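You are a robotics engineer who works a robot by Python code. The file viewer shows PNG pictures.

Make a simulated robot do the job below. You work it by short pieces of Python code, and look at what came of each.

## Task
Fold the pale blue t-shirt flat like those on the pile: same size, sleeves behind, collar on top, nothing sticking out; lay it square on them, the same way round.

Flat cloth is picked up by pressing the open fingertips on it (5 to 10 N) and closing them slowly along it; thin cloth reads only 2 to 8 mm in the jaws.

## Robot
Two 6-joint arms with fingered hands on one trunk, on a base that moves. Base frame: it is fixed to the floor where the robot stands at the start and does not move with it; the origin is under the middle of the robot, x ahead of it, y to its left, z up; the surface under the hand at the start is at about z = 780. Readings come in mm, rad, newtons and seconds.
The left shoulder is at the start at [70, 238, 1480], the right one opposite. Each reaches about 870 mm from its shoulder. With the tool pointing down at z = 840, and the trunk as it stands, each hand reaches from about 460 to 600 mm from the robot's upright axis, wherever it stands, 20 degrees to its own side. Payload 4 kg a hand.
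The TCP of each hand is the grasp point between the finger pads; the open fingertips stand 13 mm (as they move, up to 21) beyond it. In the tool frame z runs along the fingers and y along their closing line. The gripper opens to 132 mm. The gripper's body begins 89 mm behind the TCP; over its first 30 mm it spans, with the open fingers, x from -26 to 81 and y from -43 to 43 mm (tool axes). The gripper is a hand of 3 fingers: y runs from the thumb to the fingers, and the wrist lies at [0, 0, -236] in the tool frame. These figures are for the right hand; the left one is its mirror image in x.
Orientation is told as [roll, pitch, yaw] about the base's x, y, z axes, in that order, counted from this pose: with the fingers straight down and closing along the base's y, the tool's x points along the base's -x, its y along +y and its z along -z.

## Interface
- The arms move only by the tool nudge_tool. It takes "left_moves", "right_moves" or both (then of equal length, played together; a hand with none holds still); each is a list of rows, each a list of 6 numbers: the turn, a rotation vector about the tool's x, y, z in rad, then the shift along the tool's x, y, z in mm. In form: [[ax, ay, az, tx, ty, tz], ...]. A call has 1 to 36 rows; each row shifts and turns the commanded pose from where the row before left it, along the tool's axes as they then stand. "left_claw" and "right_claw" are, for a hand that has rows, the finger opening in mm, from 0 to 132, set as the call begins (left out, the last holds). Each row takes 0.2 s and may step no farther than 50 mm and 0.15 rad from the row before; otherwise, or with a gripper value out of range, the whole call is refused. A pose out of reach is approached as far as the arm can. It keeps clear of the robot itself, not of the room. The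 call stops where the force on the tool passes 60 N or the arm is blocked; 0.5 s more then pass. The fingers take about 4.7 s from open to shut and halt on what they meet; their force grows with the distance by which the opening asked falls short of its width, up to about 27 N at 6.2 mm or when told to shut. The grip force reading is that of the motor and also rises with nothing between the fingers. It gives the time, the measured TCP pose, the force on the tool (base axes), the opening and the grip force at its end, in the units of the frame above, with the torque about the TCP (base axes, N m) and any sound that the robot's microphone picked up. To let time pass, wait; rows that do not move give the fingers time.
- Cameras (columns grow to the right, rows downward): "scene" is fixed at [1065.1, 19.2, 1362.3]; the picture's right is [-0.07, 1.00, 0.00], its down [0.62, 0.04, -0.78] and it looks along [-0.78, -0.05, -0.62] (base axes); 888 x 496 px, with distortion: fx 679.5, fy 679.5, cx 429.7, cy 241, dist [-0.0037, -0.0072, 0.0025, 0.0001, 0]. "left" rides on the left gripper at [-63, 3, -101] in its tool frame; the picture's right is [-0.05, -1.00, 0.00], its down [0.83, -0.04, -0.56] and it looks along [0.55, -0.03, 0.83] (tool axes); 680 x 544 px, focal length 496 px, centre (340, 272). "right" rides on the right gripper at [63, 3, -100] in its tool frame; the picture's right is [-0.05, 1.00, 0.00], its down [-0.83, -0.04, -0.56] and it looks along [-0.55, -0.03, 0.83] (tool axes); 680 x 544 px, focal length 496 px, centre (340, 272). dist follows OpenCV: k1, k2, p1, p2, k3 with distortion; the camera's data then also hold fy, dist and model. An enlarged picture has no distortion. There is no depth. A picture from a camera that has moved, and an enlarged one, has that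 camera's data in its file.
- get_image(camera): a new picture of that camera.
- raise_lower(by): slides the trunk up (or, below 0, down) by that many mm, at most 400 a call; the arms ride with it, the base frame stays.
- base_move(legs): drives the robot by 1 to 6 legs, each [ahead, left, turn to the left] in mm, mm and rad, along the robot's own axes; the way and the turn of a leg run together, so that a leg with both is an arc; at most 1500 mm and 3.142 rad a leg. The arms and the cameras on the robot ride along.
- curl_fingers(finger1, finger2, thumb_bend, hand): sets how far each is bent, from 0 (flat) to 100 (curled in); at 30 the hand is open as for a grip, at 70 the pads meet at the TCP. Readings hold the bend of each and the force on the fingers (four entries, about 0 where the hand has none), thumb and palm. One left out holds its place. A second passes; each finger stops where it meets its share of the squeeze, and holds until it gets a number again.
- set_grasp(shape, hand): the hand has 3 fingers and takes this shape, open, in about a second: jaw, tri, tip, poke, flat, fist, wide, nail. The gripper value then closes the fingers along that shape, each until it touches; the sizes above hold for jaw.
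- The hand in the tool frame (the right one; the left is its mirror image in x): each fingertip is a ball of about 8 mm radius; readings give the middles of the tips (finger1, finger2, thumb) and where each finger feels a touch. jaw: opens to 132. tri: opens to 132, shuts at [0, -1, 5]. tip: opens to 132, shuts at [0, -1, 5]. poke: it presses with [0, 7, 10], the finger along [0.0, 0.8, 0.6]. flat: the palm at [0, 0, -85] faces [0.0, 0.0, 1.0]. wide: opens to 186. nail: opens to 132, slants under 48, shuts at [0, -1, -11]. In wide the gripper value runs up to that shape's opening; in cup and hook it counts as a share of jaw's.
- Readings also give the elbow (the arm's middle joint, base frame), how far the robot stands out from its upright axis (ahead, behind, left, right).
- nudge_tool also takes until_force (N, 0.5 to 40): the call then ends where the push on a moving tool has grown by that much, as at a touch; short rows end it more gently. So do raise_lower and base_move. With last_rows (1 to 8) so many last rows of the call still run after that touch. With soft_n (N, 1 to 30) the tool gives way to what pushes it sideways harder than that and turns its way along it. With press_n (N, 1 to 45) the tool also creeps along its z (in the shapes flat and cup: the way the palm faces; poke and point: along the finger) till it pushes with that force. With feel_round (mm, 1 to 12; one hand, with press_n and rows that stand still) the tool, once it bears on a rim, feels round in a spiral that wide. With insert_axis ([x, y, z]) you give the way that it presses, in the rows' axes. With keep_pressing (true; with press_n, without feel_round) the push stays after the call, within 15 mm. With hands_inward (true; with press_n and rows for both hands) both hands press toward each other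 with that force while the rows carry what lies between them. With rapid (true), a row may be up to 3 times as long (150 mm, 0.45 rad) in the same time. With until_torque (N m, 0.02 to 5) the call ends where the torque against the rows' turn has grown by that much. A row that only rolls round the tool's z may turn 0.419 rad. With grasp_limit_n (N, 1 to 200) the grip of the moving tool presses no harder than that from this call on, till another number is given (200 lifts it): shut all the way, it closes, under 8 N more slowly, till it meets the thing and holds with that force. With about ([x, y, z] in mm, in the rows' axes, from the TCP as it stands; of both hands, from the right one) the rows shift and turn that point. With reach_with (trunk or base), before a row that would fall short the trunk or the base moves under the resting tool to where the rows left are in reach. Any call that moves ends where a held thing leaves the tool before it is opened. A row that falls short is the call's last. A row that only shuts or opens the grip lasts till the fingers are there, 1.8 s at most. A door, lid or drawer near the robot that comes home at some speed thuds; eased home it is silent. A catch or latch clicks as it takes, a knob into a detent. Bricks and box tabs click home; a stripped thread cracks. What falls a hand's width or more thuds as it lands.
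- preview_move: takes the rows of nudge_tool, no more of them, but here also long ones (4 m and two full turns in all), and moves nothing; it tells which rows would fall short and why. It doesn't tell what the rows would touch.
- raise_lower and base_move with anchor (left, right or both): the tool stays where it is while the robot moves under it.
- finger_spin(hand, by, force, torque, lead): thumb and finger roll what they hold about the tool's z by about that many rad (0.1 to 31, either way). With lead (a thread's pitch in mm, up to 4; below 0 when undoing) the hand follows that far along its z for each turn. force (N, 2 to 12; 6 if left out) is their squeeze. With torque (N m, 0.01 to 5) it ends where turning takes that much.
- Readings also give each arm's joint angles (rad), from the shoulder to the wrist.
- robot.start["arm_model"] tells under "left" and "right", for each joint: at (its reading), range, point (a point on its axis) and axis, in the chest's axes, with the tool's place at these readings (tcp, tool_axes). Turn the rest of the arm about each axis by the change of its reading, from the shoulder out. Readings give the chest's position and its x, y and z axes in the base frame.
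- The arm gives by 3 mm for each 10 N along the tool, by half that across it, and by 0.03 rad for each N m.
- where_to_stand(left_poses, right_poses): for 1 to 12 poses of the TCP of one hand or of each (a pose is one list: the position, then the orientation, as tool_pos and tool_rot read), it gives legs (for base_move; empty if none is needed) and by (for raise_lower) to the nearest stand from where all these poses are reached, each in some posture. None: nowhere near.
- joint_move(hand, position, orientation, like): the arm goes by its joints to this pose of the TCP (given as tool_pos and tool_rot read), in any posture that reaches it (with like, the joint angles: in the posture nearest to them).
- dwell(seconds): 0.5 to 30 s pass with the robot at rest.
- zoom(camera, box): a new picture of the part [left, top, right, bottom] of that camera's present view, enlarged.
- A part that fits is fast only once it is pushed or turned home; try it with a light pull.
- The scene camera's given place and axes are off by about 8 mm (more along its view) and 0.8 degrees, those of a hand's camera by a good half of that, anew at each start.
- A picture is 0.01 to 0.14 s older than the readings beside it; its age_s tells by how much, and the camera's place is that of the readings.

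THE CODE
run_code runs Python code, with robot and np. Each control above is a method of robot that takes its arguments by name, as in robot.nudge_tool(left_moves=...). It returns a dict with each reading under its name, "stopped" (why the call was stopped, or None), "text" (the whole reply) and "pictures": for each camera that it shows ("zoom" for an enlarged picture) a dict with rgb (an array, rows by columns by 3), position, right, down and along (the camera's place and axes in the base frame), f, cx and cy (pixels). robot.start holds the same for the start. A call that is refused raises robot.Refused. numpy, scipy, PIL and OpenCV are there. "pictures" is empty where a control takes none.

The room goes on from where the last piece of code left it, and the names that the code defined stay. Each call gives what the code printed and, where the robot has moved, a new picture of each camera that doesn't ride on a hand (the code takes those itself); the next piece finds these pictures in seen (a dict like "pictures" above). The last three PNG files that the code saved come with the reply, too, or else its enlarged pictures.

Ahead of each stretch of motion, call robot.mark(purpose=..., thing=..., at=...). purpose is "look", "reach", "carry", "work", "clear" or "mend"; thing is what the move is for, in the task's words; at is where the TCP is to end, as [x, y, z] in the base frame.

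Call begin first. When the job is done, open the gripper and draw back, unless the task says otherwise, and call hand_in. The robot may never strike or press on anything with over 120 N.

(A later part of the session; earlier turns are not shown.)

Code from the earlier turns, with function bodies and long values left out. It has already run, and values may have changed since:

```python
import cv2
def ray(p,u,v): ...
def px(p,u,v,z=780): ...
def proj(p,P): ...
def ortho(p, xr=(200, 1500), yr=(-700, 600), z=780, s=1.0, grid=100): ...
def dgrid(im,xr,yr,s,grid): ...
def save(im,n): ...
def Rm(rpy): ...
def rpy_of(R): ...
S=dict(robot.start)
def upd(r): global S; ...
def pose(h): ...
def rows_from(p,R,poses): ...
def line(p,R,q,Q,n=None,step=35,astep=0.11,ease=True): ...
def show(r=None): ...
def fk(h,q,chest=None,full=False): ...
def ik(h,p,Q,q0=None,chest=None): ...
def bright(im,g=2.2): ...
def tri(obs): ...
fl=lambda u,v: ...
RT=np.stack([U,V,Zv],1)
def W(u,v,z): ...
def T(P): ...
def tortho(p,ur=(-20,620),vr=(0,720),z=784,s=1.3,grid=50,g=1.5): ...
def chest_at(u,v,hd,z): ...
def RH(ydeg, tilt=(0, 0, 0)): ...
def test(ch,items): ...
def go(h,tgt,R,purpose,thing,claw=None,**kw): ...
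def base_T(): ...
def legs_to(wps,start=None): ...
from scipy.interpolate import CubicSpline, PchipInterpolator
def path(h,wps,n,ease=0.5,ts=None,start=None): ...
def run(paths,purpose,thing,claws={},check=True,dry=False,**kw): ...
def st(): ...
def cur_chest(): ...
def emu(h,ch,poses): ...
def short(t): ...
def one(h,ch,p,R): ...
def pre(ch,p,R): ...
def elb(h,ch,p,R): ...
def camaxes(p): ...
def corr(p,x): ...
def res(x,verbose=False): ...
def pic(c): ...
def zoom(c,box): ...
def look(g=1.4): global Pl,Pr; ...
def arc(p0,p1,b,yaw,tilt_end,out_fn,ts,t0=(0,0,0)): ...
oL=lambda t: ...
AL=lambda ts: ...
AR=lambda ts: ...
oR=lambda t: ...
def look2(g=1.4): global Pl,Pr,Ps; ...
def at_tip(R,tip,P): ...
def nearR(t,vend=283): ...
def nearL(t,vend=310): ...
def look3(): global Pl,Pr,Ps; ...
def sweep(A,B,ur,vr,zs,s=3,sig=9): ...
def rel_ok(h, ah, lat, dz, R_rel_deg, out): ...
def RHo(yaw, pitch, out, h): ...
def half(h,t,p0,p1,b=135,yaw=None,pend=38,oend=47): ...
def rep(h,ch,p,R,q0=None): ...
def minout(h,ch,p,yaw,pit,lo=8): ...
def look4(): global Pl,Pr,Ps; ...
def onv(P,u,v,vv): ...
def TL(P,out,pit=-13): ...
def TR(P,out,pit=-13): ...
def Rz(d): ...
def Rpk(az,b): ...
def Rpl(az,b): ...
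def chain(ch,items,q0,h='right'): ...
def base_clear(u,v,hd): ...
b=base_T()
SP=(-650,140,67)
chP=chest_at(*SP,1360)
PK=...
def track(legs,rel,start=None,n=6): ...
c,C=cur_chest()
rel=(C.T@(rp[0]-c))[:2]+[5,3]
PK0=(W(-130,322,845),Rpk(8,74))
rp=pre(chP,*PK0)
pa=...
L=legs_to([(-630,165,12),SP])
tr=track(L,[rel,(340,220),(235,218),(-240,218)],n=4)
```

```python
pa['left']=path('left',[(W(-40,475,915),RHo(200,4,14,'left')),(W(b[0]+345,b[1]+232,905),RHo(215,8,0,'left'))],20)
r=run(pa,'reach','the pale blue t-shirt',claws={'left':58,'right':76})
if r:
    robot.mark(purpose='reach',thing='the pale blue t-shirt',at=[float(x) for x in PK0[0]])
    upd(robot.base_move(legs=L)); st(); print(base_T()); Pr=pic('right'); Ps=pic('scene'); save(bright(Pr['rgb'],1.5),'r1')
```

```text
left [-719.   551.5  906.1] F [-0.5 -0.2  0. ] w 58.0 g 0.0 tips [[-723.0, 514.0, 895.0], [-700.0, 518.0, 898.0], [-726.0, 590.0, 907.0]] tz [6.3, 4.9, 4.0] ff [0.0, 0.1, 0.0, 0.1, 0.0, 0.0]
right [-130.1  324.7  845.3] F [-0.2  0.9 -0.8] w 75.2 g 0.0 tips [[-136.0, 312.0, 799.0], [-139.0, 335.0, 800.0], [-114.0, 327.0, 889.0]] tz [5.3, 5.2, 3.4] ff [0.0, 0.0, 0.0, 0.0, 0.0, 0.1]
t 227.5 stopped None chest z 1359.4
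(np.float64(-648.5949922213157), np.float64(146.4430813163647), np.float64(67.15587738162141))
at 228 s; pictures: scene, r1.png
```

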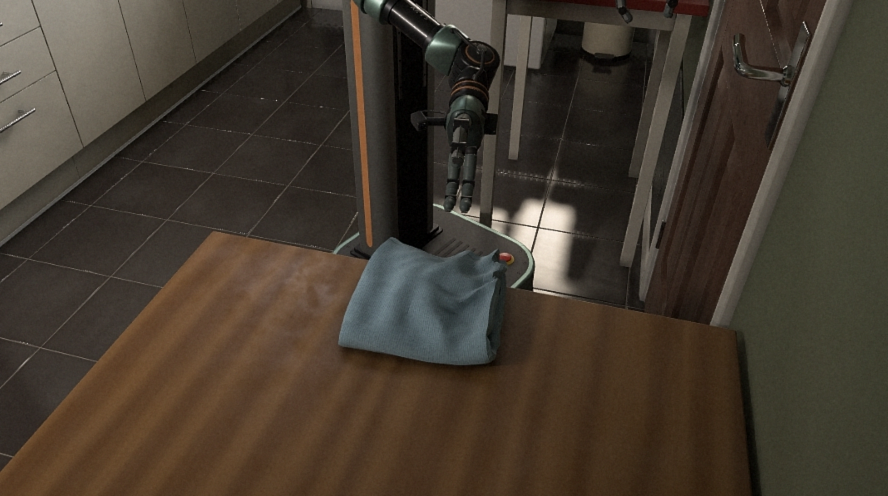

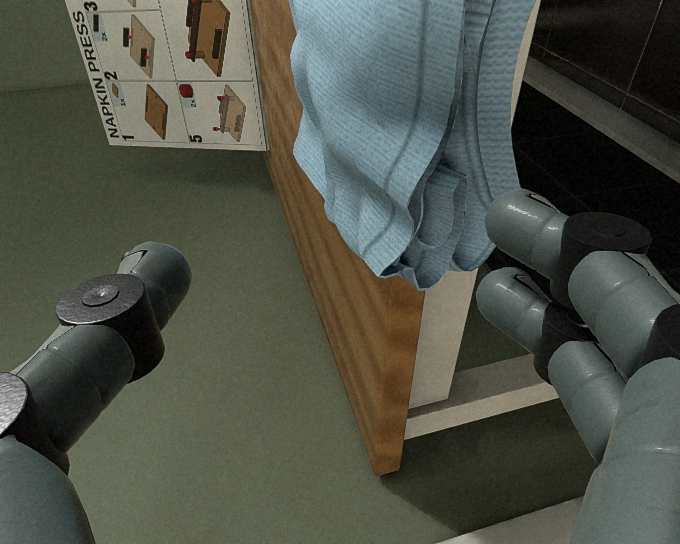

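```python
Zr=zoom('right',[270,0,610,300]); im=bright(Zr['rgb'],1.4).copy()
Zs=zoom('scene',[300,200,560,400])
for nm,a,col in [('mid',(470,145),(255,0,0)),('hump',(538,127),(0,255,0)),('q',(410,122),(255,255,0))]:
    for z in (770,780,790,800,810):
        X=px(Zs,*a,z); u,v=proj(Zr,X); cv2.circle(im,(int(u),int(v)),3,col,-1); cv2.putText(im,str(z),(int(u)+4,int(v)),0,.38,col,1)
    print(nm,[T(px(Zs,*a,z)).round().tolist() for z in (780,790,800)])
for vv in (300,335,370):
    for z,col in ((781,(255,0,255)),(760,(0,255,255))):
        u,v=proj(Zr,W(-13,vv,z)); cv2.drawMarker(im,(int(u),int(v)),col,0,10,1)
save(im,'z1'); print(T(Pr['position']))
```

```text
mid [[-44.0, 326.0, 780.0], [-32.0, 329.0, 790.0], [-20.0, 332.0, 800.0]]
hump [[-69.0, 357.0, 780.0], [-57.0, 360.0, 790.0], [-45.0, 362.0, 800.0]]
q [[-54.0, 289.0, 780.0], [-42.0, 292.0, 790.0], [-30.0, 296.0, 800.0]]
[-219.40282938  239.84155946  870.81214387]
at 228 s; pictures: z1.png
```

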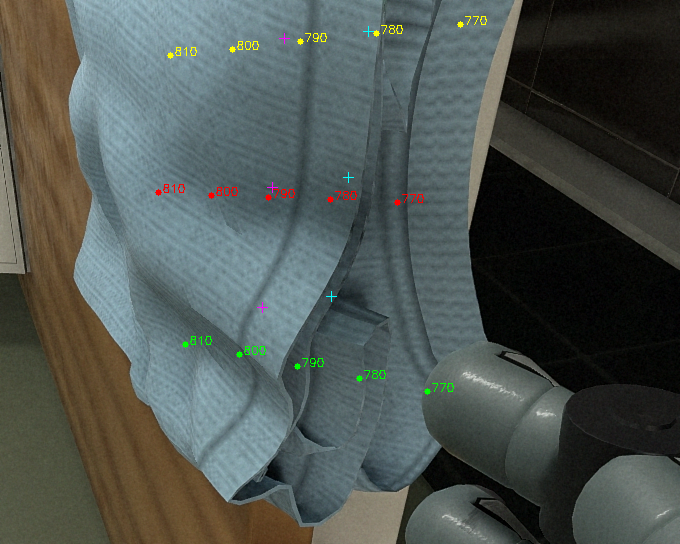

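```python
def onu(P,u,v,uu):
    d=RT.T@ray(P,u,v); o=T(P['position']); return (o+d*(uu-o[0])/d[0]).round()
print([onu(Zr,470,230,x).tolist() for x in (-25,-35,-45,-55)])
Zr0=Zr
r=run({'right':path('right',[(W(-112,323,795),Rpk(6,82)),(W(-78,325,766),Rpk(5,88))],10)},'reach','the pale blue t-shirt')
if r:
    st(); Pr=pic('right'); save(bright(Pr['rgb'],1.5),'r1')
```

```text
[[-25.0, 349.0, 728.0], [-35.0, 343.0, 735.0], [-45.0, 337.0, 743.0], [-55.0, 332.0, 750.0]]
left [-718.8  552.4  905.8] F [-0.5 -0.1  0.3] w 58.0 g 0.1 tips [[-723.0, 515.0, 894.0], [-699.0, 519.0, 898.0], [-726.0, 590.0, 906.0]] tz [6.3, 4.9, 4.0] ff [0.1, 0.0, 0.0, 0.0, 0.0, 0.0]
right [-77.9 325.6 766.6] F [-0.7  0.6 -0.7] w 75.2 g 0.1 tips [[-73.0, 314.0, 720.0], [-75.0, 338.0, 721.0], [-73.0, 326.0, 813.0]] tz [5.3, 5.2, 3.4] ff [0.0, 0.0, 0.0, 0.0, 0.1, 0.1]
t 229.9 stopped None chest z 1359.4
at 230 s; pictures: scene, r1.png
```

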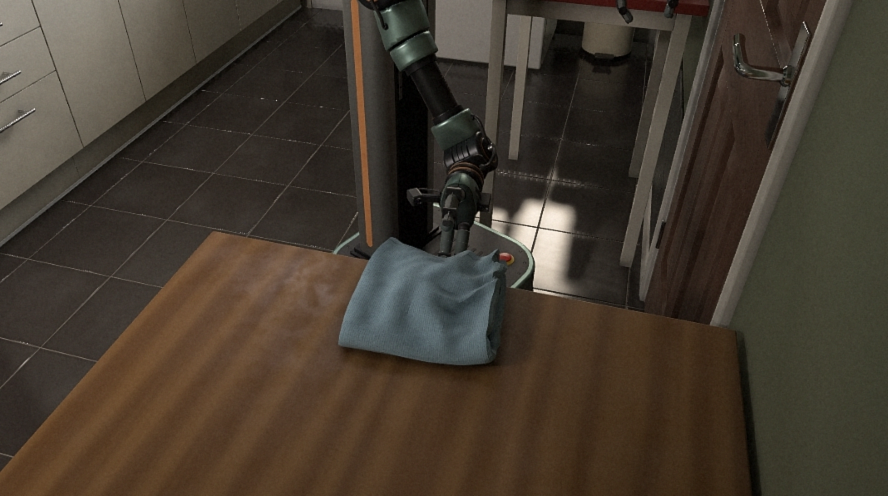

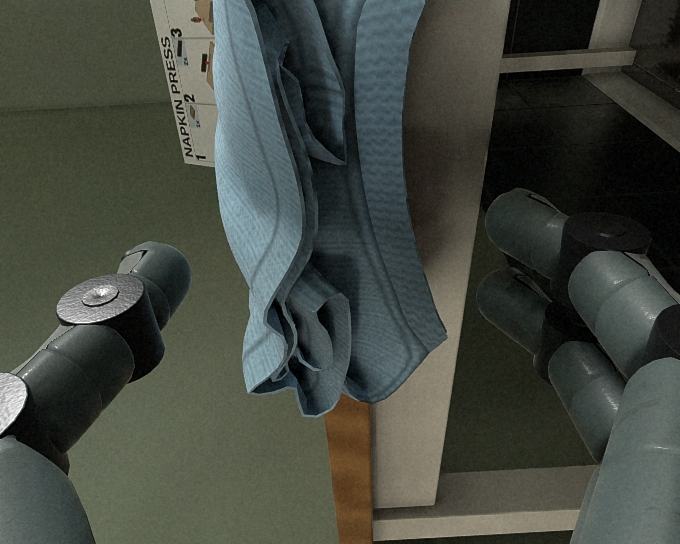

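```python
Pr0=corr(Zr0,np.zeros(6))
print('neckline',[onu(Pr,407,200,x).tolist() for x in (-35,-45,-55)])
print('left peak',[onu(Pr,446,336,x).tolist() for x in (-35,-45,-55)])
print('hem',[onu(Pr,300,200,x).tolist() for x in (-40,-50,-60)])
print('table end: top/bottom',onv(Pr,372,530,699),onv(Pr,338,530,699),'apron end',onv(Pr,437,507,640),onv(Pr,373,512,640),'edge',onu(Pr,330,450,-13),onu(Pr,371,450,-13))
```

```text
neckline [[-35.0, 330.0, 743.0], [-45.0, 324.0, 745.0], [-55.0, 318.0, 747.0]]
left peak [[-35.0, 397.0, 725.0], [-45.0, 386.0, 728.0], [-55.0, 375.0, 731.0]]
hem [[-40.0, 325.0, 778.0], [-50.0, 319.0, 777.0], [-60.0, 313.0, 776.0]]
table end: top/bottom [ 18. 699. 752.] [ 20. 699. 782.] apron end [  8. 640. 701.] [  7. 640. 752.] edge [-13. 514. 779.] [-13. 516. 754.]
at 230 s; pictures: none, as the robot has not moved
```

```python
Rg=Rpk(5,87)
r=run({'right':path('right',[(W(-35,328.5,767),Rg)],6)},'reach','the pale blue t-shirt')
if r:
    ps=path('right',[(W(-35,328.5,777),Rpk(5,85)),(W(-32,329,787),Rpk(5,83))],14,ease=0); ps+= [ps[-1]]*3
    r=run({'right':ps},'work','the pale blue t-shirt',claws={'right':0})
    st(); Pr=pic('right'); save(bright(Pr['rgb'],1.5),'r1'); save(bright(zoom('scene',[300,200,560,400])['rgb'],1.5),'z1')
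```

```text
left [-718.9  552.1  905.9] F [-0.4 -0.1 -0.2] w 58.0 g 0.0 tips [[-723.0, 515.0, 894.0], [-700.0, 518.0, 898.0], [-726.0, 590.0, 907.0]] tz [6.3, 4.9, 4.0] ff [0.0, 0.0, 0.1, 0.1, 0.0, 0.0]
right [-32.  328.7 786.8] F [-0.4  0.8 -0.4] w 0.0 g 27.3 tips [[-26.0, 318.0, 779.0], [-28.0, 341.0, 780.0], [-26.0, 329.0, 793.0]] tz [6.1, 5.5, 4.8] ff [0.0, 0.0, 0.0, 0.0, 0.0, 0.0]
t 235.1 stopped None chest z 1359.4
at 236 s; pictures: scene, r1.png, z1.png
```

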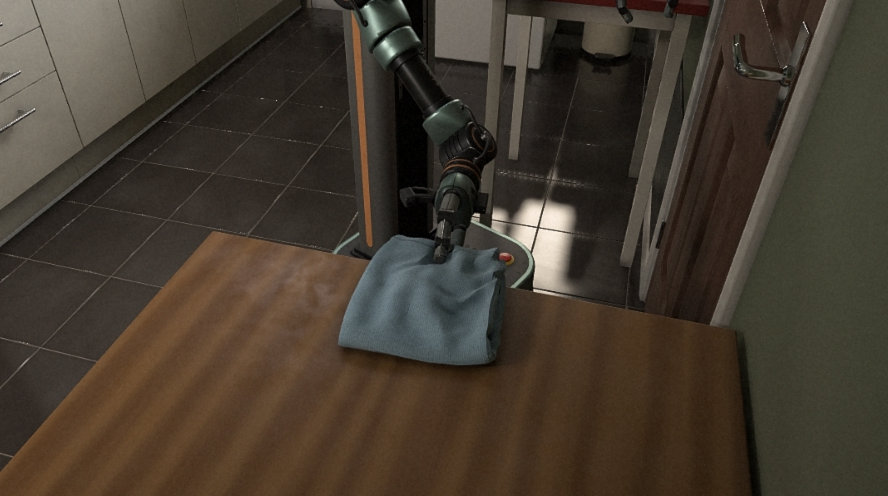

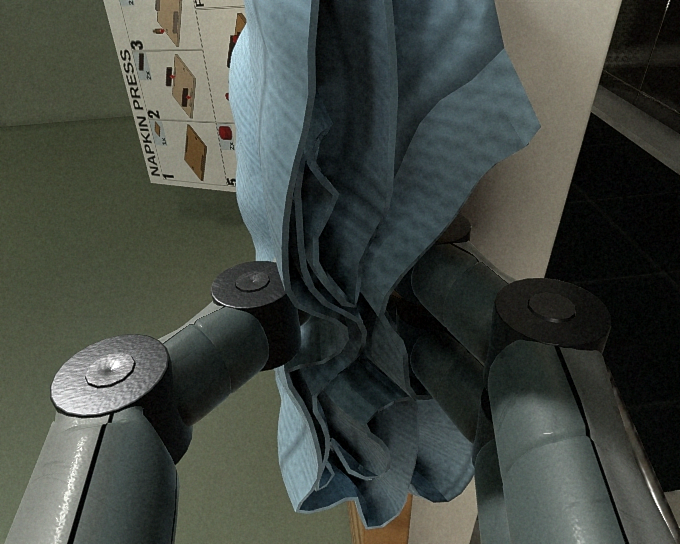

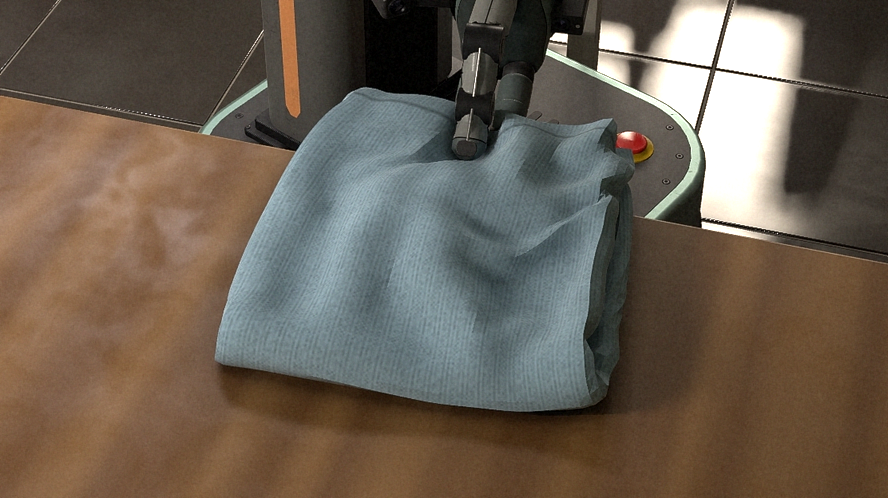

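```python
LIFT=[(W(-24,330,835),Rpk(5,72)),(W(5,332,895),Rpk(5,56)),(W(55,336,942),Rpk(5,42))]
print(chain(cur_chest(),LIFT+[(W(95,339,975),Rpk(5,30)),(W(105,340,1040),Rpk(5,24))],S['right_joint angles']))
r=run({'right':path('right',LIFT,14,ease=.4)},'carry','the pale blue t-shirt')
if r:
    st(); Pr=pic('right'); save(bright(Pr['rgb'],1.5),'r1'); save(bright(zoom('scene',[270,100,600,400])['rgb'],1.5),'z1')
```

```text
e0 m0.58 el(24,294) T[-370.   53. 1046.] q[-0.23  0.18  1.44 -1.23 -1.   -1.34]
   e0 m0.72 el(22,375) T[-296.   20. 1072.] q[-0.26  0.44  1.79 -0.53 -1.21 -1.75]
   e0 m0.64 el(61,468) T[-195.   20. 1136.] q[-0.16  0.8   1.81  0.09 -1.37 -1.82]
   e0 m0.60 el(96,504) T[-149.   38. 1182.] q[-0.    0.98  1.65  0.5  -1.41 -1.96]
   e0 m0.47 el(113,525) T[-123.   45. 1223.] q[ 0.12  1.11  1.63  0.74 -1.54 -2.03]
left [-718.3  551.8  906.1] F [-0.9 -0.3  0.1] w 58.0 g 0.1 tips [[-722.0, 515.0, 895.0], [-699.0, 518.0, 898.0], [-725.0, 590.0, 907.0]] tz [6.3, 4.9, 4.0] ff [0.1, 0.1, 0.0, 0.0, 0.0, 0.1]
right [ 55.3 336.3 941.3] F [-0.7  0.5 -1.3] w 0.0 g 27.0 tips [[56.0, 325.0, 932.0], [53.0, 348.0, 933.0], [63.0, 337.0, 942.0]] tz [6.1, 5.5, 4.8] ff [0.0, 0.0, 0.0, 0.0, 0.0, 0.0]
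t 239.2 stopped None chest z 1359.4
at 239 s; pictures: scene, r1.png, z1.png
```

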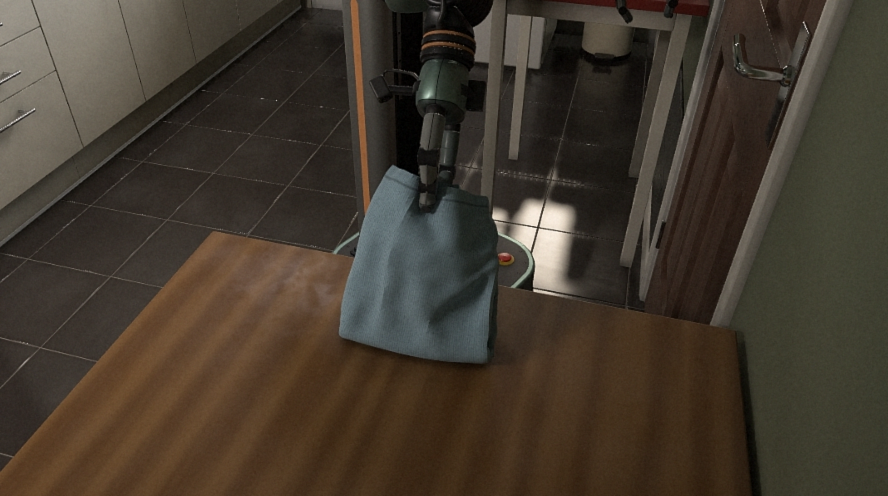

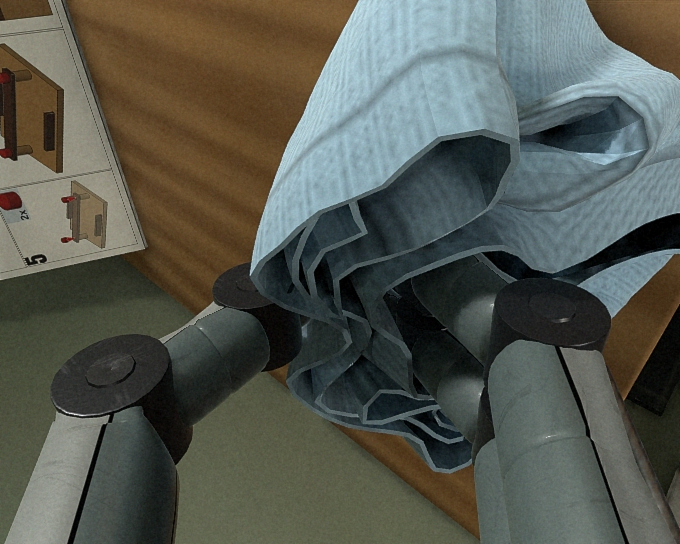

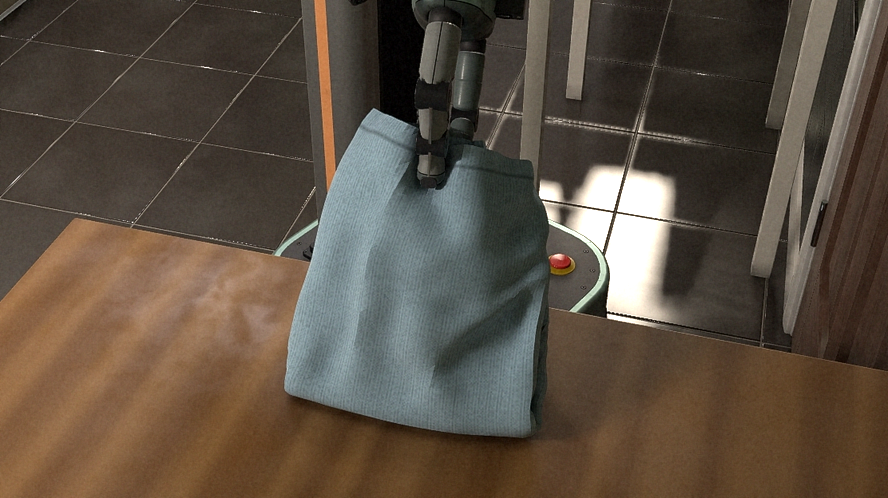

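```python
st()
print(base_T())
```

```text
left [-718.3  551.8  906.1] F [-0.9 -0.3  0.1] w 58.0 g 0.1 tips [[-722.0, 515.0, 895.0], [-699.0, 518.0, 898.0], [-725.0, 590.0, 907.0]] tz [6.3, 4.9, 4.0] ff [0.1, 0.1, 0.0, 0.0, 0.0, 0.1]
right [ 55.3 336.3 941.3] F [-0.7  0.5 -1.3] w 0.0 g 27.0 tips [[56.0, 325.0, 932.0], [53.0, 348.0, 933.0], [63.0, 337.0, 942.0]] tz [6.1, 5.5, 4.8] ff [0.0, 0.0, 0.0, 0.0, 0.0, 0.0]
t 239.2 stopped None chest z 1359.4
(np.float64(-648.7138662903899), np.float64(146.51969042614778), np.float64(67.13522478525093))
at 239 s; pictures: none, as the robot has not moved
```

```python
Ps=pic('scene'); save(bright(Ps['rgb'],1.2),'s1'); look()
```

```text
at 239 s; pictures: s1.png, l1.png, r1.png
```

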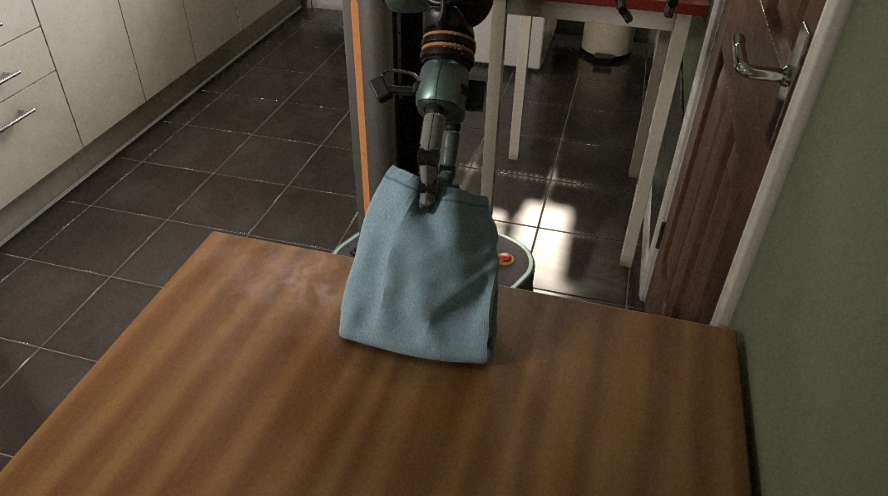

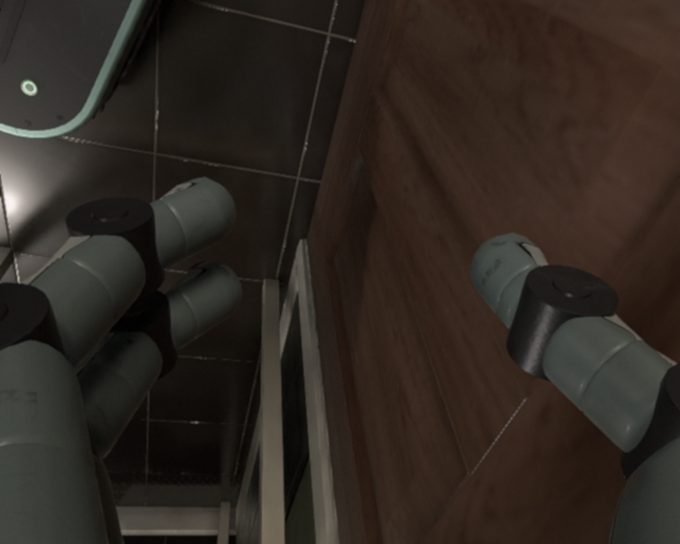

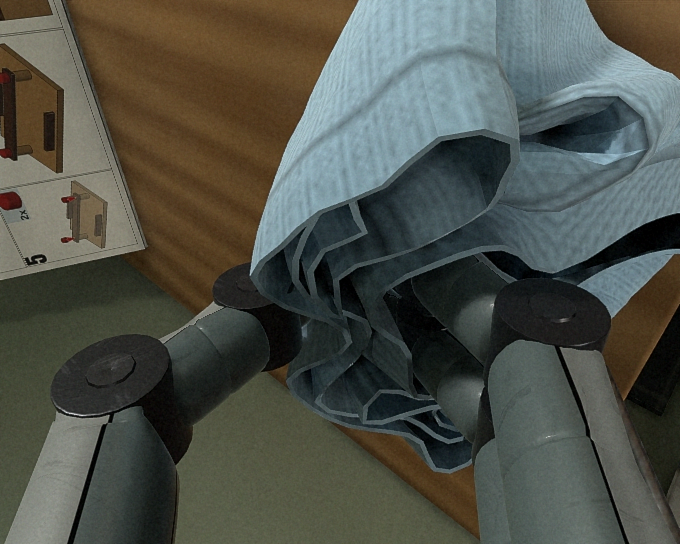

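```python
print(np.abs(Rpl(185,-42)-Rpk(5,42)).max())
print(S['text'][:1500] if 'text' in S else S.keys())
```

```text
2.4980018054066027e-16
time: 239.2
left_tool_pos: [-258.5, 356.1, 906.1]
left_tool_rot: [-0.119, 0.077, 3.112]
left_contact_force: [-0.9, -0.1, 0.1]
left_torque: [-0.06, -0.09, 0.01]
left_grip_width: 58.0
left_grasp_force: 0.1
left_shape: jaw
left_bend: [52.0, 52.0, 53.0]
left_finger forces: [0.1, 0.1, 0.0, 0.0, 0.0, 0.1]
left_fingertips: [[-11.5, 36.9, 6.3], [12.2, 37.6, 4.9], [0.1, -38.5, 4.0]]
left_joint angles: [-0.271, -0.113, 0.0, 2.246, -0.108, -1.829, -2.628]
left_elbow: [-436.0, 70.0, 1045.0]
right_tool_pos: [452.1, -18.0, 941.3]
right_tool_rot: [-0.733, 0.002, 1.449]
right_contact_force: [-0.6, 0.6, -1.3]
right_torque: [-0.1, -0.19, -0.12]
right_grip_width: 0.0
right_grasp_force: 27.0
right_shape: jaw
right_bend: [71.0, 70.0, 70.0]
right_finger forces: [0.0, 0.0, 0.0, 0.0, 0.0, 0.0]
right_fingertips: [[11.6, 6.6, 6.1], [-12.4, 6.7, 5.5], [0.1, -6.7, 4.8]]
right_joint angles: [-0.171, 0.817, 0.0, 1.822, 0.089, -1.368, -1.805]
right_elbow: [142.0, -277.0, 1138.0]
right joints allow a turn about the tool's z of: [4.712, -1.047]
trunk travel left (down, up): [-805.0, 135.0]
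robot x, y, heading: [-276.1, -54.7, 0.962]
stands out: [470.0, 240.0, 300.0, 600.0]
chest position: [-276.9, -56.0, 1359.4]
chest axes: [[0.5745, 0.8185, -0.0013], [-0.8185, 0.5745, 0.0011], [0.0017, 0.0004, 1.0]]
at 239 s; pictures: none, as the robot has not moved
```

```python
def rel2T(a,l,b=None):
    u,v,h=base_T() if b is None else b; h=np.radians(h)
    return u+a*np.cos(h)-l*np.sin(h), v+a*np.sin(h)+l*np.cos(h)
def ppath(keys,n,ease=0.5,ts=None):
    # keys: (u,v,z,az,beta) in Rpl convention
    K=np.array(keys,float)
    if ts is None:
        d=[max(np.linalg.norm(K[i+1,:3]-K[i,:3]),5*np.linalg.norm(K[i+1,3:]-K[i,3:]),1e-3) for i in range(len(K)-1)]
        ts=np.r_[0,np.cumsum(d)]/np.sum(d)
    t=np.arange(1,n+1)/n; t=(1-ease)*t+ease*(0.5-0.5*np.cos(np.pi*t))
    X=PchipInterpolator(ts,K)(np.clip(t,0,1))
    return [(W(*x[:3]),Rpl(x[3],x[4])) for x in X]
cu,cv=rel2T(540,-500); print(cu,cv)
keys=[(55.3,336.3,941.3,185,-42),(90,339,980,185,-30),(98,348,1035,170,-20),(85,400,1075,130,0),(cu,cv,1085,95,18)]
ps=ppath(keys,28)
print(chain(cur_chest(),ps[::3],S['right_joint angles']))
run({'right':ps},'carry','pale blue t-shirt',dry=True)
```

```text
21.819436831664916 449.81012780297397
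   e0 m0.63 el(69,479) T[-181.   22. 1147.] q[-0.13  0.86  1.79  0.18 -1.38 -1.83]
   e0 m0.59 el(92,505) T[-148.   33. 1183.] q[-0.03  0.99  1.69  0.49 -1.42 -1.93]
   e0 m0.39 el(126,505) T[-135.   65. 1190.] q[ 0.17  0.99  1.6   0.6  -1.61 -1.95]
   e0 m0.19 el(172,488) T[-133.  114. 1187.] q[ 0.4   0.9   1.46  0.57 -1.82 -1.88]
   e0 m0.07 el(212,473) T[-131.  157. 1195.] q[ 0.59  0.82  1.29  0.53 -1.93 -1.75]
   e0 m0.04 el(237,464) T[-130.  183. 1207.] q[ 0.71  0.79  1.16  0.56 -1.97 -1.54]
   e0 m0.05 el(241,465) T[-127.  186. 1213.] q[ 0.74  0.79  1.13  0.67 -1.96 -1.29]
   e0 m0.10 el(225,473) T[-126.  169. 1208.] q[ 0.67  0.83  1.23  0.83 -1.9  -0.99]
   e0 m0.19 el(203,482) T[-126.  144. 1201.] q[ 0.57  0.87  1.37  0.97 -1.82 -0.71]
   e0 m0.28 el(184,489) T[-127.  125. 1197.] q[ 0.48  0.9   1.49  1.04 -1.73 -0.51]
right max step 14.6 0.093
every row is in reach
right fingertips at the last pose, as now bent (base frame): [[433.0, 109.0, 1082.0], [457.0, 106.0, 1082.0], [443.0, 95.0, 1079.0]]
at 239 s; pictures: scene
```

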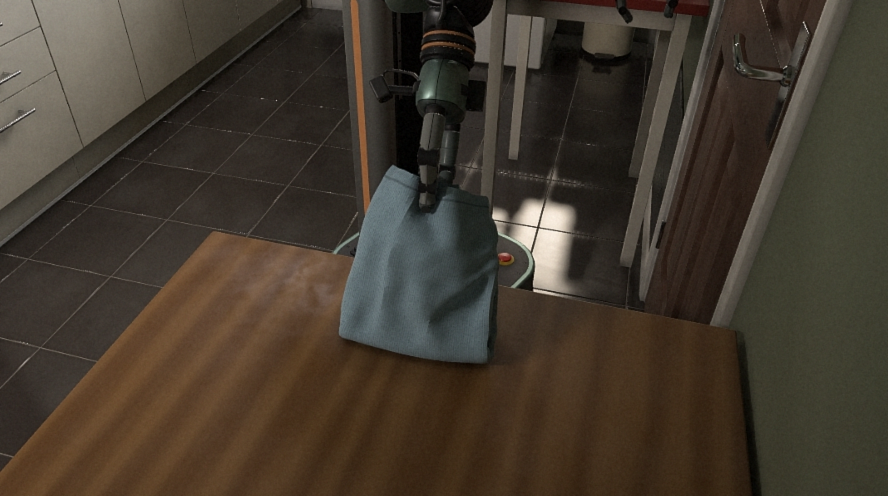

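```python
def seg_card(P):
    # distance of table-frame points to the card (front face + rear prop), approx by sampling
    a,b,c,d=np.array([596,217,781.]),np.array([531,635,781.]),np.array([745,239,1048.]),np.array([680,657,1048.])
    e,f=np.array([795,250,781.]),np.array([730,665,781.])
    s,t=np.meshgrid(np.linspace(0,1,25),np.linspace(0,1,25)); s=s.reshape(-1,1); t=t.reshape(-1,1)
    Q=np.r_[(a*(1-s)+b*s)*(1-t)+(c*(1-s)+d*s)*t,(e*(1-s)+f*s)*(1-t)+(c*(1-s)+d*s)*t]
    return np.min(np.linalg.norm(np.atleast_2d(P)[:,None]-Q[None],axis=2))
qc,e,mg=ik('right',*ps[-1],[0.48,0.9,0,1.49,1.04,-1.73,-0.51],cur_chest())
wp=[(-560,-170,67),(-300,-385,68),(120,-385,70),(300,-260,70),(350,-70,70)]
L=legs_to(wp); print(np.round(L,2))
b0=base_T(); prev=b0
for w in wp:
    for t in (0.33,0.66,1):
        b=tuple(np.array(prev)*(1-t)+np.array(w)*t)
        p,Q,pts=fk('right',qc,chest_at(*b,1360),True); pts=[T(x) for x in pts]; tp=T(p)
        arm=np.array([pts[3]*(1-s)+pts[5]*s for s in np.linspace(0,1,8)]+[pts[5]*(1-s)+tp*s for s in np.linspace(0,1,5)])
        pk=np.array([tp+[du,0,-dz] for du in(-95,0,95) for dz in (0,100,200)])
        a=np.radians(b[2]); f=np.array([np.cos(a),np.sin(a)]); l=np.array([-np.sin(a),np.cos(a)])
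        def bc(P):
            d=np.array(P)-b[:2]; x,y=abs(d@f)-235,abs(d@l)-218
            return np.hypot(max(x,0),max(y,0)) if max(x,y)>0 else max(x,y)
        print(np.round(b),'tcp',tp.round(),'arm-card',seg_card(arm).round(),'pk-card',seg_card(pk).round(),'corner',round(min(bc((20,30)),bc((70,30)),bc((70,80)))),'white',np.round(base_clear(*b)),'lh',np.round(rel2T(345,232,b)))
    prev=w
```

```text
[[-2.5694e+02 -2.0503e+02 -0.0000e+00]
 [-9.9140e+01 -3.2249e+02  2.0000e-02]
 [ 1.5052e+02 -3.9212e+02  3.0000e-02]
 [ 1.7903e+02 -1.2639e+02  0.0000e+00]
 [ 1.9564e+02  1.8000e+01  0.0000e+00]]
[-619.   42.   67.] tcp [  51.  352. 1087.] arm-card 601.0 pk-card 437.0 corner 376 white [994. -33.] lh [-699.  450.]
[-590.  -62.   67.] tcp [  81.  247. 1087.] arm-card 590.0 pk-card 424.0 corner 320 white [949.  71.] lh [-669.  346.]
[-560. -170.   67.] tcp [ 111.  139. 1087.] arm-card 578.0 pk-card 411.0 corner 296 white [915. 179.] lh [-639.  238.]
[-474. -241.   67.] tcp [ 195.   72. 1087.] arm-card 521.0 pk-card 354.0 corner 245 white [831. 250.] lh [-555.  167.]
[-388. -312.   68.] tcp [ 279.    5. 1087.] arm-card 479.0 pk-card 324.0 corner 238 white [754. 322.] lh [-472.   95.]
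[-300 -385   68] tcp [ 366.  -64. 1087.] arm-card 456.0 pk-card 329.0 corner 270 white [683. 396.] lh [-386.   22.]
[-161. -385.   69.] tcp [ 501.  -57. 1087.] arm-card 371.0 pk-card 284.0 corner 218 white [552. 397.] lh [-252.   21.]
[ -23. -385.   69.] tcp [ 636.  -49. 1087.] arm-card 308.0 pk-card 274.0 corner 168 white [424. 398.] lh [-118.   20.]
[ 120 -385   70] tcp [ 774.  -41. 1087.] arm-card 284.0 pk-card 268.0 corner 122 white [301. 399.] lh [20. 19.]
[ 179. -344.   70.] tcp [ 834.    0. 1087.] arm-card 258.0 pk-card 236.0 corner 80 white [228. 358.] lh [79. 60.]
[ 239. -302.   70.] tcp [ 893.   41. 1087.] arm-card 250.0 pk-card 205.0 corner 58 white [156. 317.] lh [139. 101.]
[ 300 -260   70] tcp [ 954.   84. 1087.] arm-card 263.0 pk-card 182.0 corner 97 white [ 82. 274.] lh [200. 144.]
[ 316. -197.   70.] tcp [ 971.  147. 1087.] arm-card 247.0 pk-card 140.0 corner 91 white [ 46. 212.] lh [216. 206.]
[ 333. -135.   70.] tcp [ 987.  209. 1087.] arm-card 247.0 pk-card 121.0 corner 85 white [ 39. 149.] lh [233. 269.]
[350 -70  70] tcp [1004.  274. 1087.] arm-card 264.0 pk-card 135.0 corner 79 white [45. 84.] lh [250. 334.]
at 239 s; pictures: none, as the robot has not moved
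```

```python
r=run({'right':ps},'carry','pale blue t-shirt'); st()
Ps=pic('scene'); z=zoom('scene',[380,0,700,300]); save(bright(z['rgb'],1.3),'z1'); Pr=pic('right'); save(bright(Pr['rgb'],1.4),'r1')
```

```text
left [-718.4  551.7  906.1] F [-0.8 -0.2  0.1] w 58.0 g 0.0 tips [[-722.0, 515.0, 895.0], [-699.0, 518.0, 898.0], [-725.0, 590.0, 907.0]] tz [6.3, 4.9, 4.0] ff [0.1, 0.0, 0.1, 0.1, 0.0, 0.0]
right [  22.5  450.7 1085.9] F [ 0.   0.3 -0.5] w 0.0 g 27.0 tips [[10.0, 458.0, 1082.0], [34.0, 460.0, 1083.0], [23.0, 446.0, 1080.0]] tz [6.1, 5.5, 4.5] ff [0.0, 0.0, 0.0, 0.0, 0.0, 0.1]
t 245.3 stopped None chest z 1359.4
at 247 s; pictures: scene, z1.png, r1.png
```

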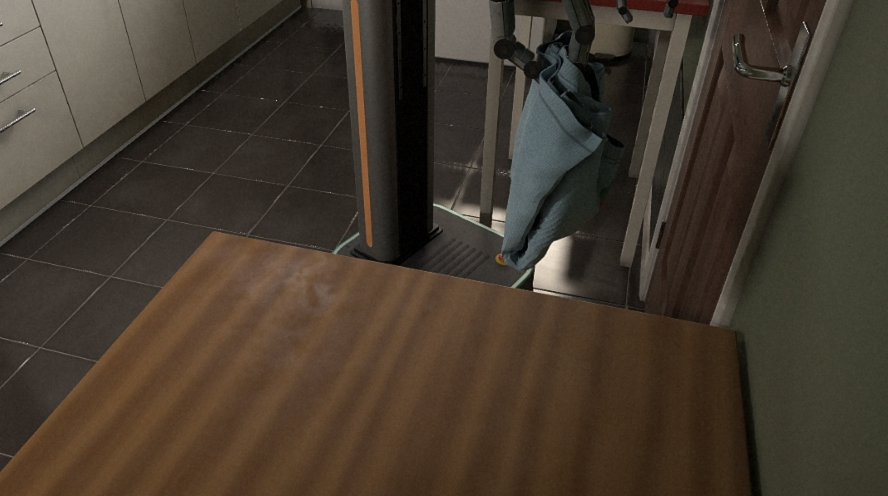

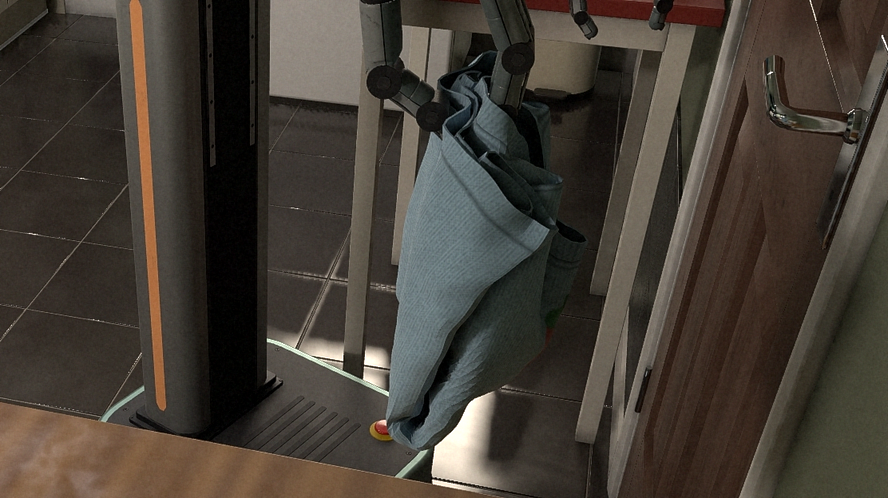

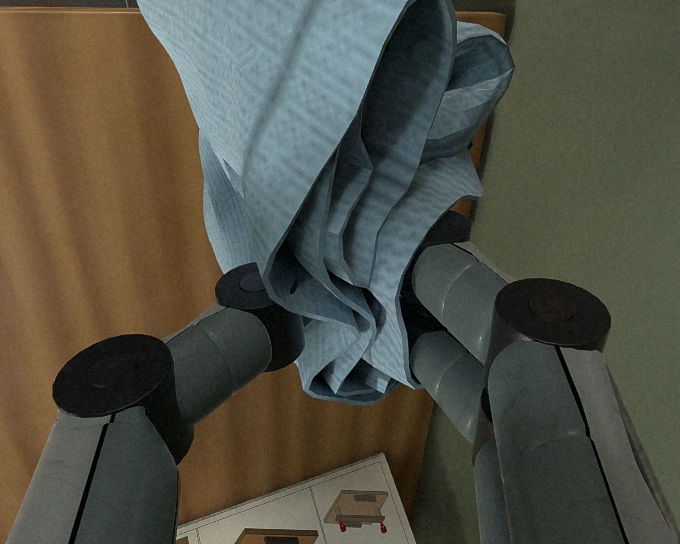

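```python
z=zoom('scene',[470,20,650,280]); save(bright(z['rgb'],1.7),'z1')
Ps=pic('scene')
for name,(x,y) in {'bottom':(520,270),'hemcorner':(604,139),'front':(622,146)}.items():
    print(name, T(onu(Ps,x,y,100)).round() if True else '')
```

```text
bottom [-387.  717.  907.]
hemcorner [-400.  776. 1070.]
front [-403.  792. 1066.]
at 247 s; pictures: z1.png
```

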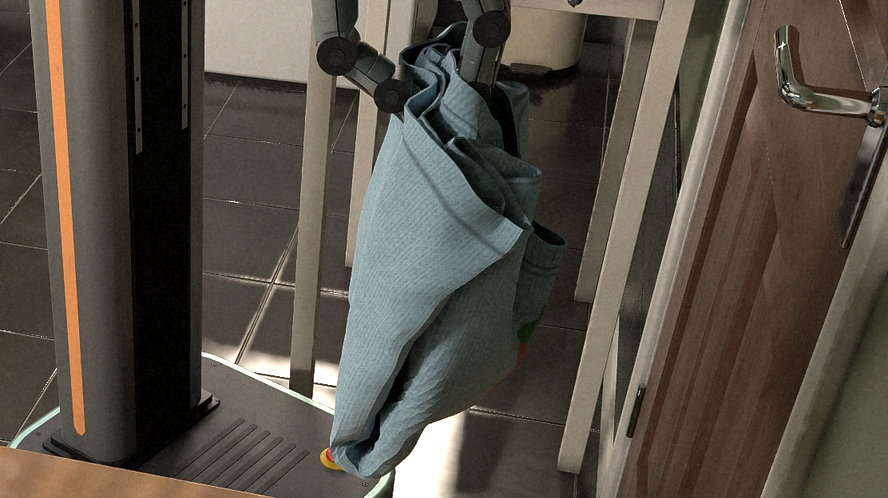

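```python
wp=[(-300,-340,68),(190,-380,70)]
L=legs_to(wp); print(np.round(L,2))
u,v=rel2T(540,-500,wp[-1])
robot.mark(purpose='carry',thing='pale blue t-shirt',at=[float(x) for x in W(u,v,1086)])
r=upd(robot.base_move(legs=L)); st(); print(base_T()); look()
```

```text
[[-3.1670e+02 -5.0790e+02  2.0000e-02]
 [ 1.3826e+02 -4.7181e+02  3.0000e-02]]
left [100.1  21.4 905.9] F [-0.9 -0.3 -0.3] w 58.0 g 0.0 tips [[98.0, -16.0, 894.0], [121.0, -11.0, 898.0], [91.0, 59.0, 907.0]] tz [6.3, 4.9, 4.0] ff [0.0, 0.0, 0.0, 0.0, 0.0, 0.1]
right [ 844.1  -42.5 1087.4] F [ 0.4  0.7 -0.8] w 0.0 g 26.9 tips [[832.0, -36.0, 1084.0], [855.0, -33.0, 1084.0], [845.0, -47.0, 1081.0]] tz [6.1, 5.5, 4.5] ff [0.0, 0.0, 0.1, 0.1, 0.1, 0.0]
t 252.9 stopped None chest z 1359.4
(np.float64(190.01676309639063), np.float64(-381.0504293953363), np.float64(69.98325472243593))
at 254 s; pictures: scene, l1.png, r1.png
```

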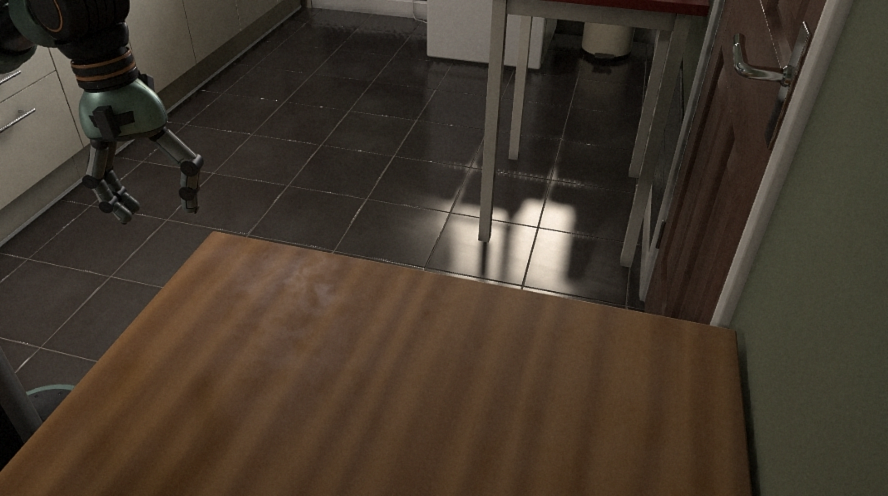

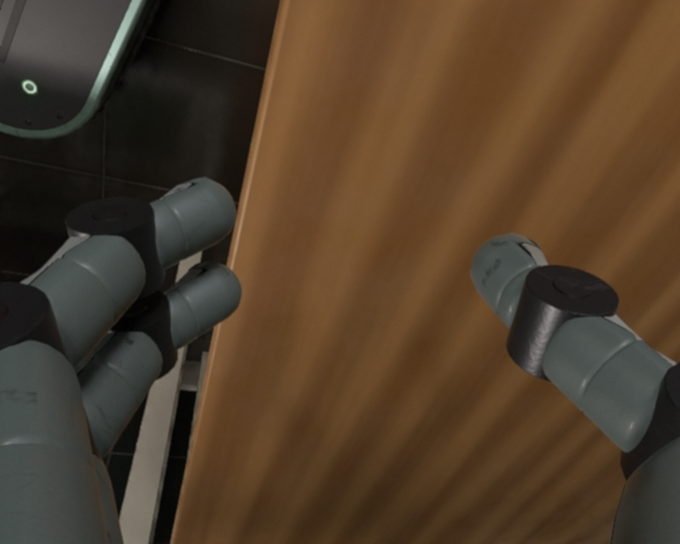

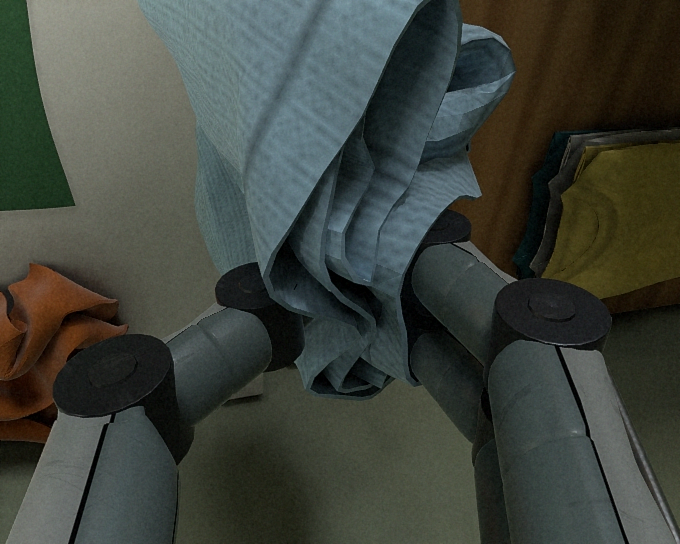

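```python
PrA=Pr
im=tortho(Pr,(820,1160),(220,560),z=835,s=2.4,grid=50,g=1.9); save(im,'o1')
print(T(Pr['position']).round())
```

```text
[ 780.  -80. 1186.]
at 254 s; pictures: o1.png
```

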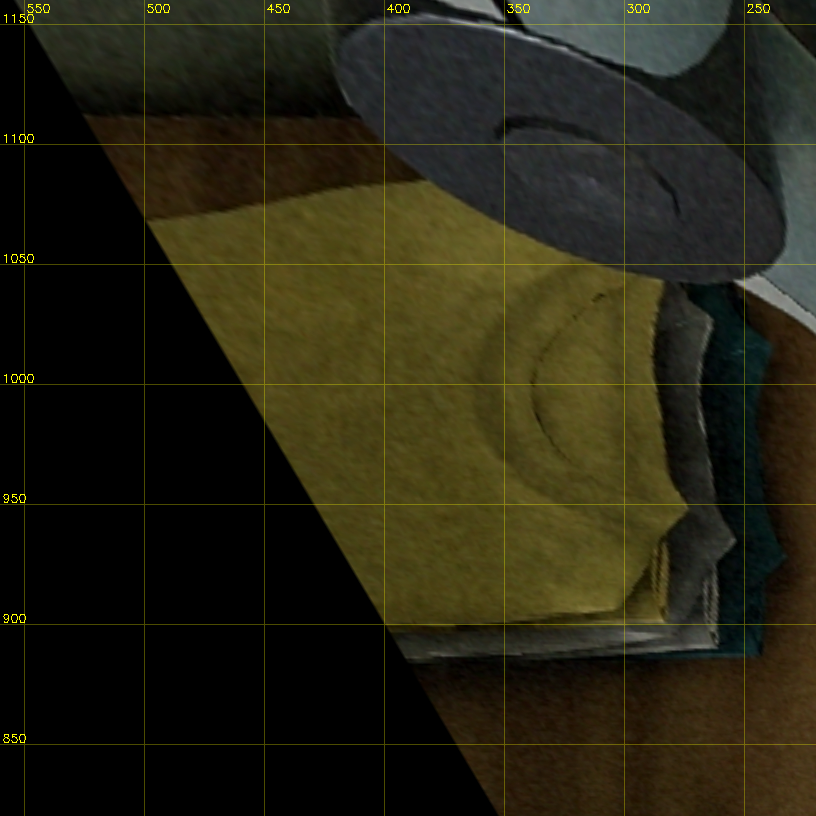

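```python
wp=[(310,-240,70),(350,-70,70)]
L=legs_to(wp); print(np.round(L,2))
u,v=rel2T(540,-500,wp[-1])
robot.mark(purpose='carry',thing='pale blue t-shirt',at=[float(x) for x in W(u,v,1086)])
r=upd(robot.base_move(legs=L)); st(); print(base_T()); look()
im=tortho(Pr,(820,1160),(220,560),z=835,s=2.4,grid=50,g=1.9); save(im,'o1')
```

```text
[[173.59 -64.48   0.  ]
 [173.43  20.56   0.  ]]
left [263.1 331.6 906.2] F [-0.8 -0.3 -0.2] w 58.0 g 0.0 tips [[261.0, 294.0, 895.0], [284.0, 299.0, 898.0], [254.0, 369.0, 907.0]] tz [6.3, 4.9, 4.0] ff [0.1, 0.0, 0.0, 0.0, 0.0, 0.0]
right [1007.1  267.5 1085.7] F [ 0.2  0.4 -0.4] w 0.0 g 27.0 tips [[995.0, 274.0, 1082.0], [1018.0, 277.0, 1083.0], [1008.0, 263.0, 1079.0]] tz [6.1, 5.5, 4.5] ff [0.1, 0.1, 0.0, 0.0, 0.0, 0.0]
t 257.3 stopped None chest z 1359.4
(np.float64(351.11826468954837), np.float64(-73.76594201527051), np.float64(69.97356045336136))
at 258 s; pictures: scene, l1.png, r1.png, o1.png
```

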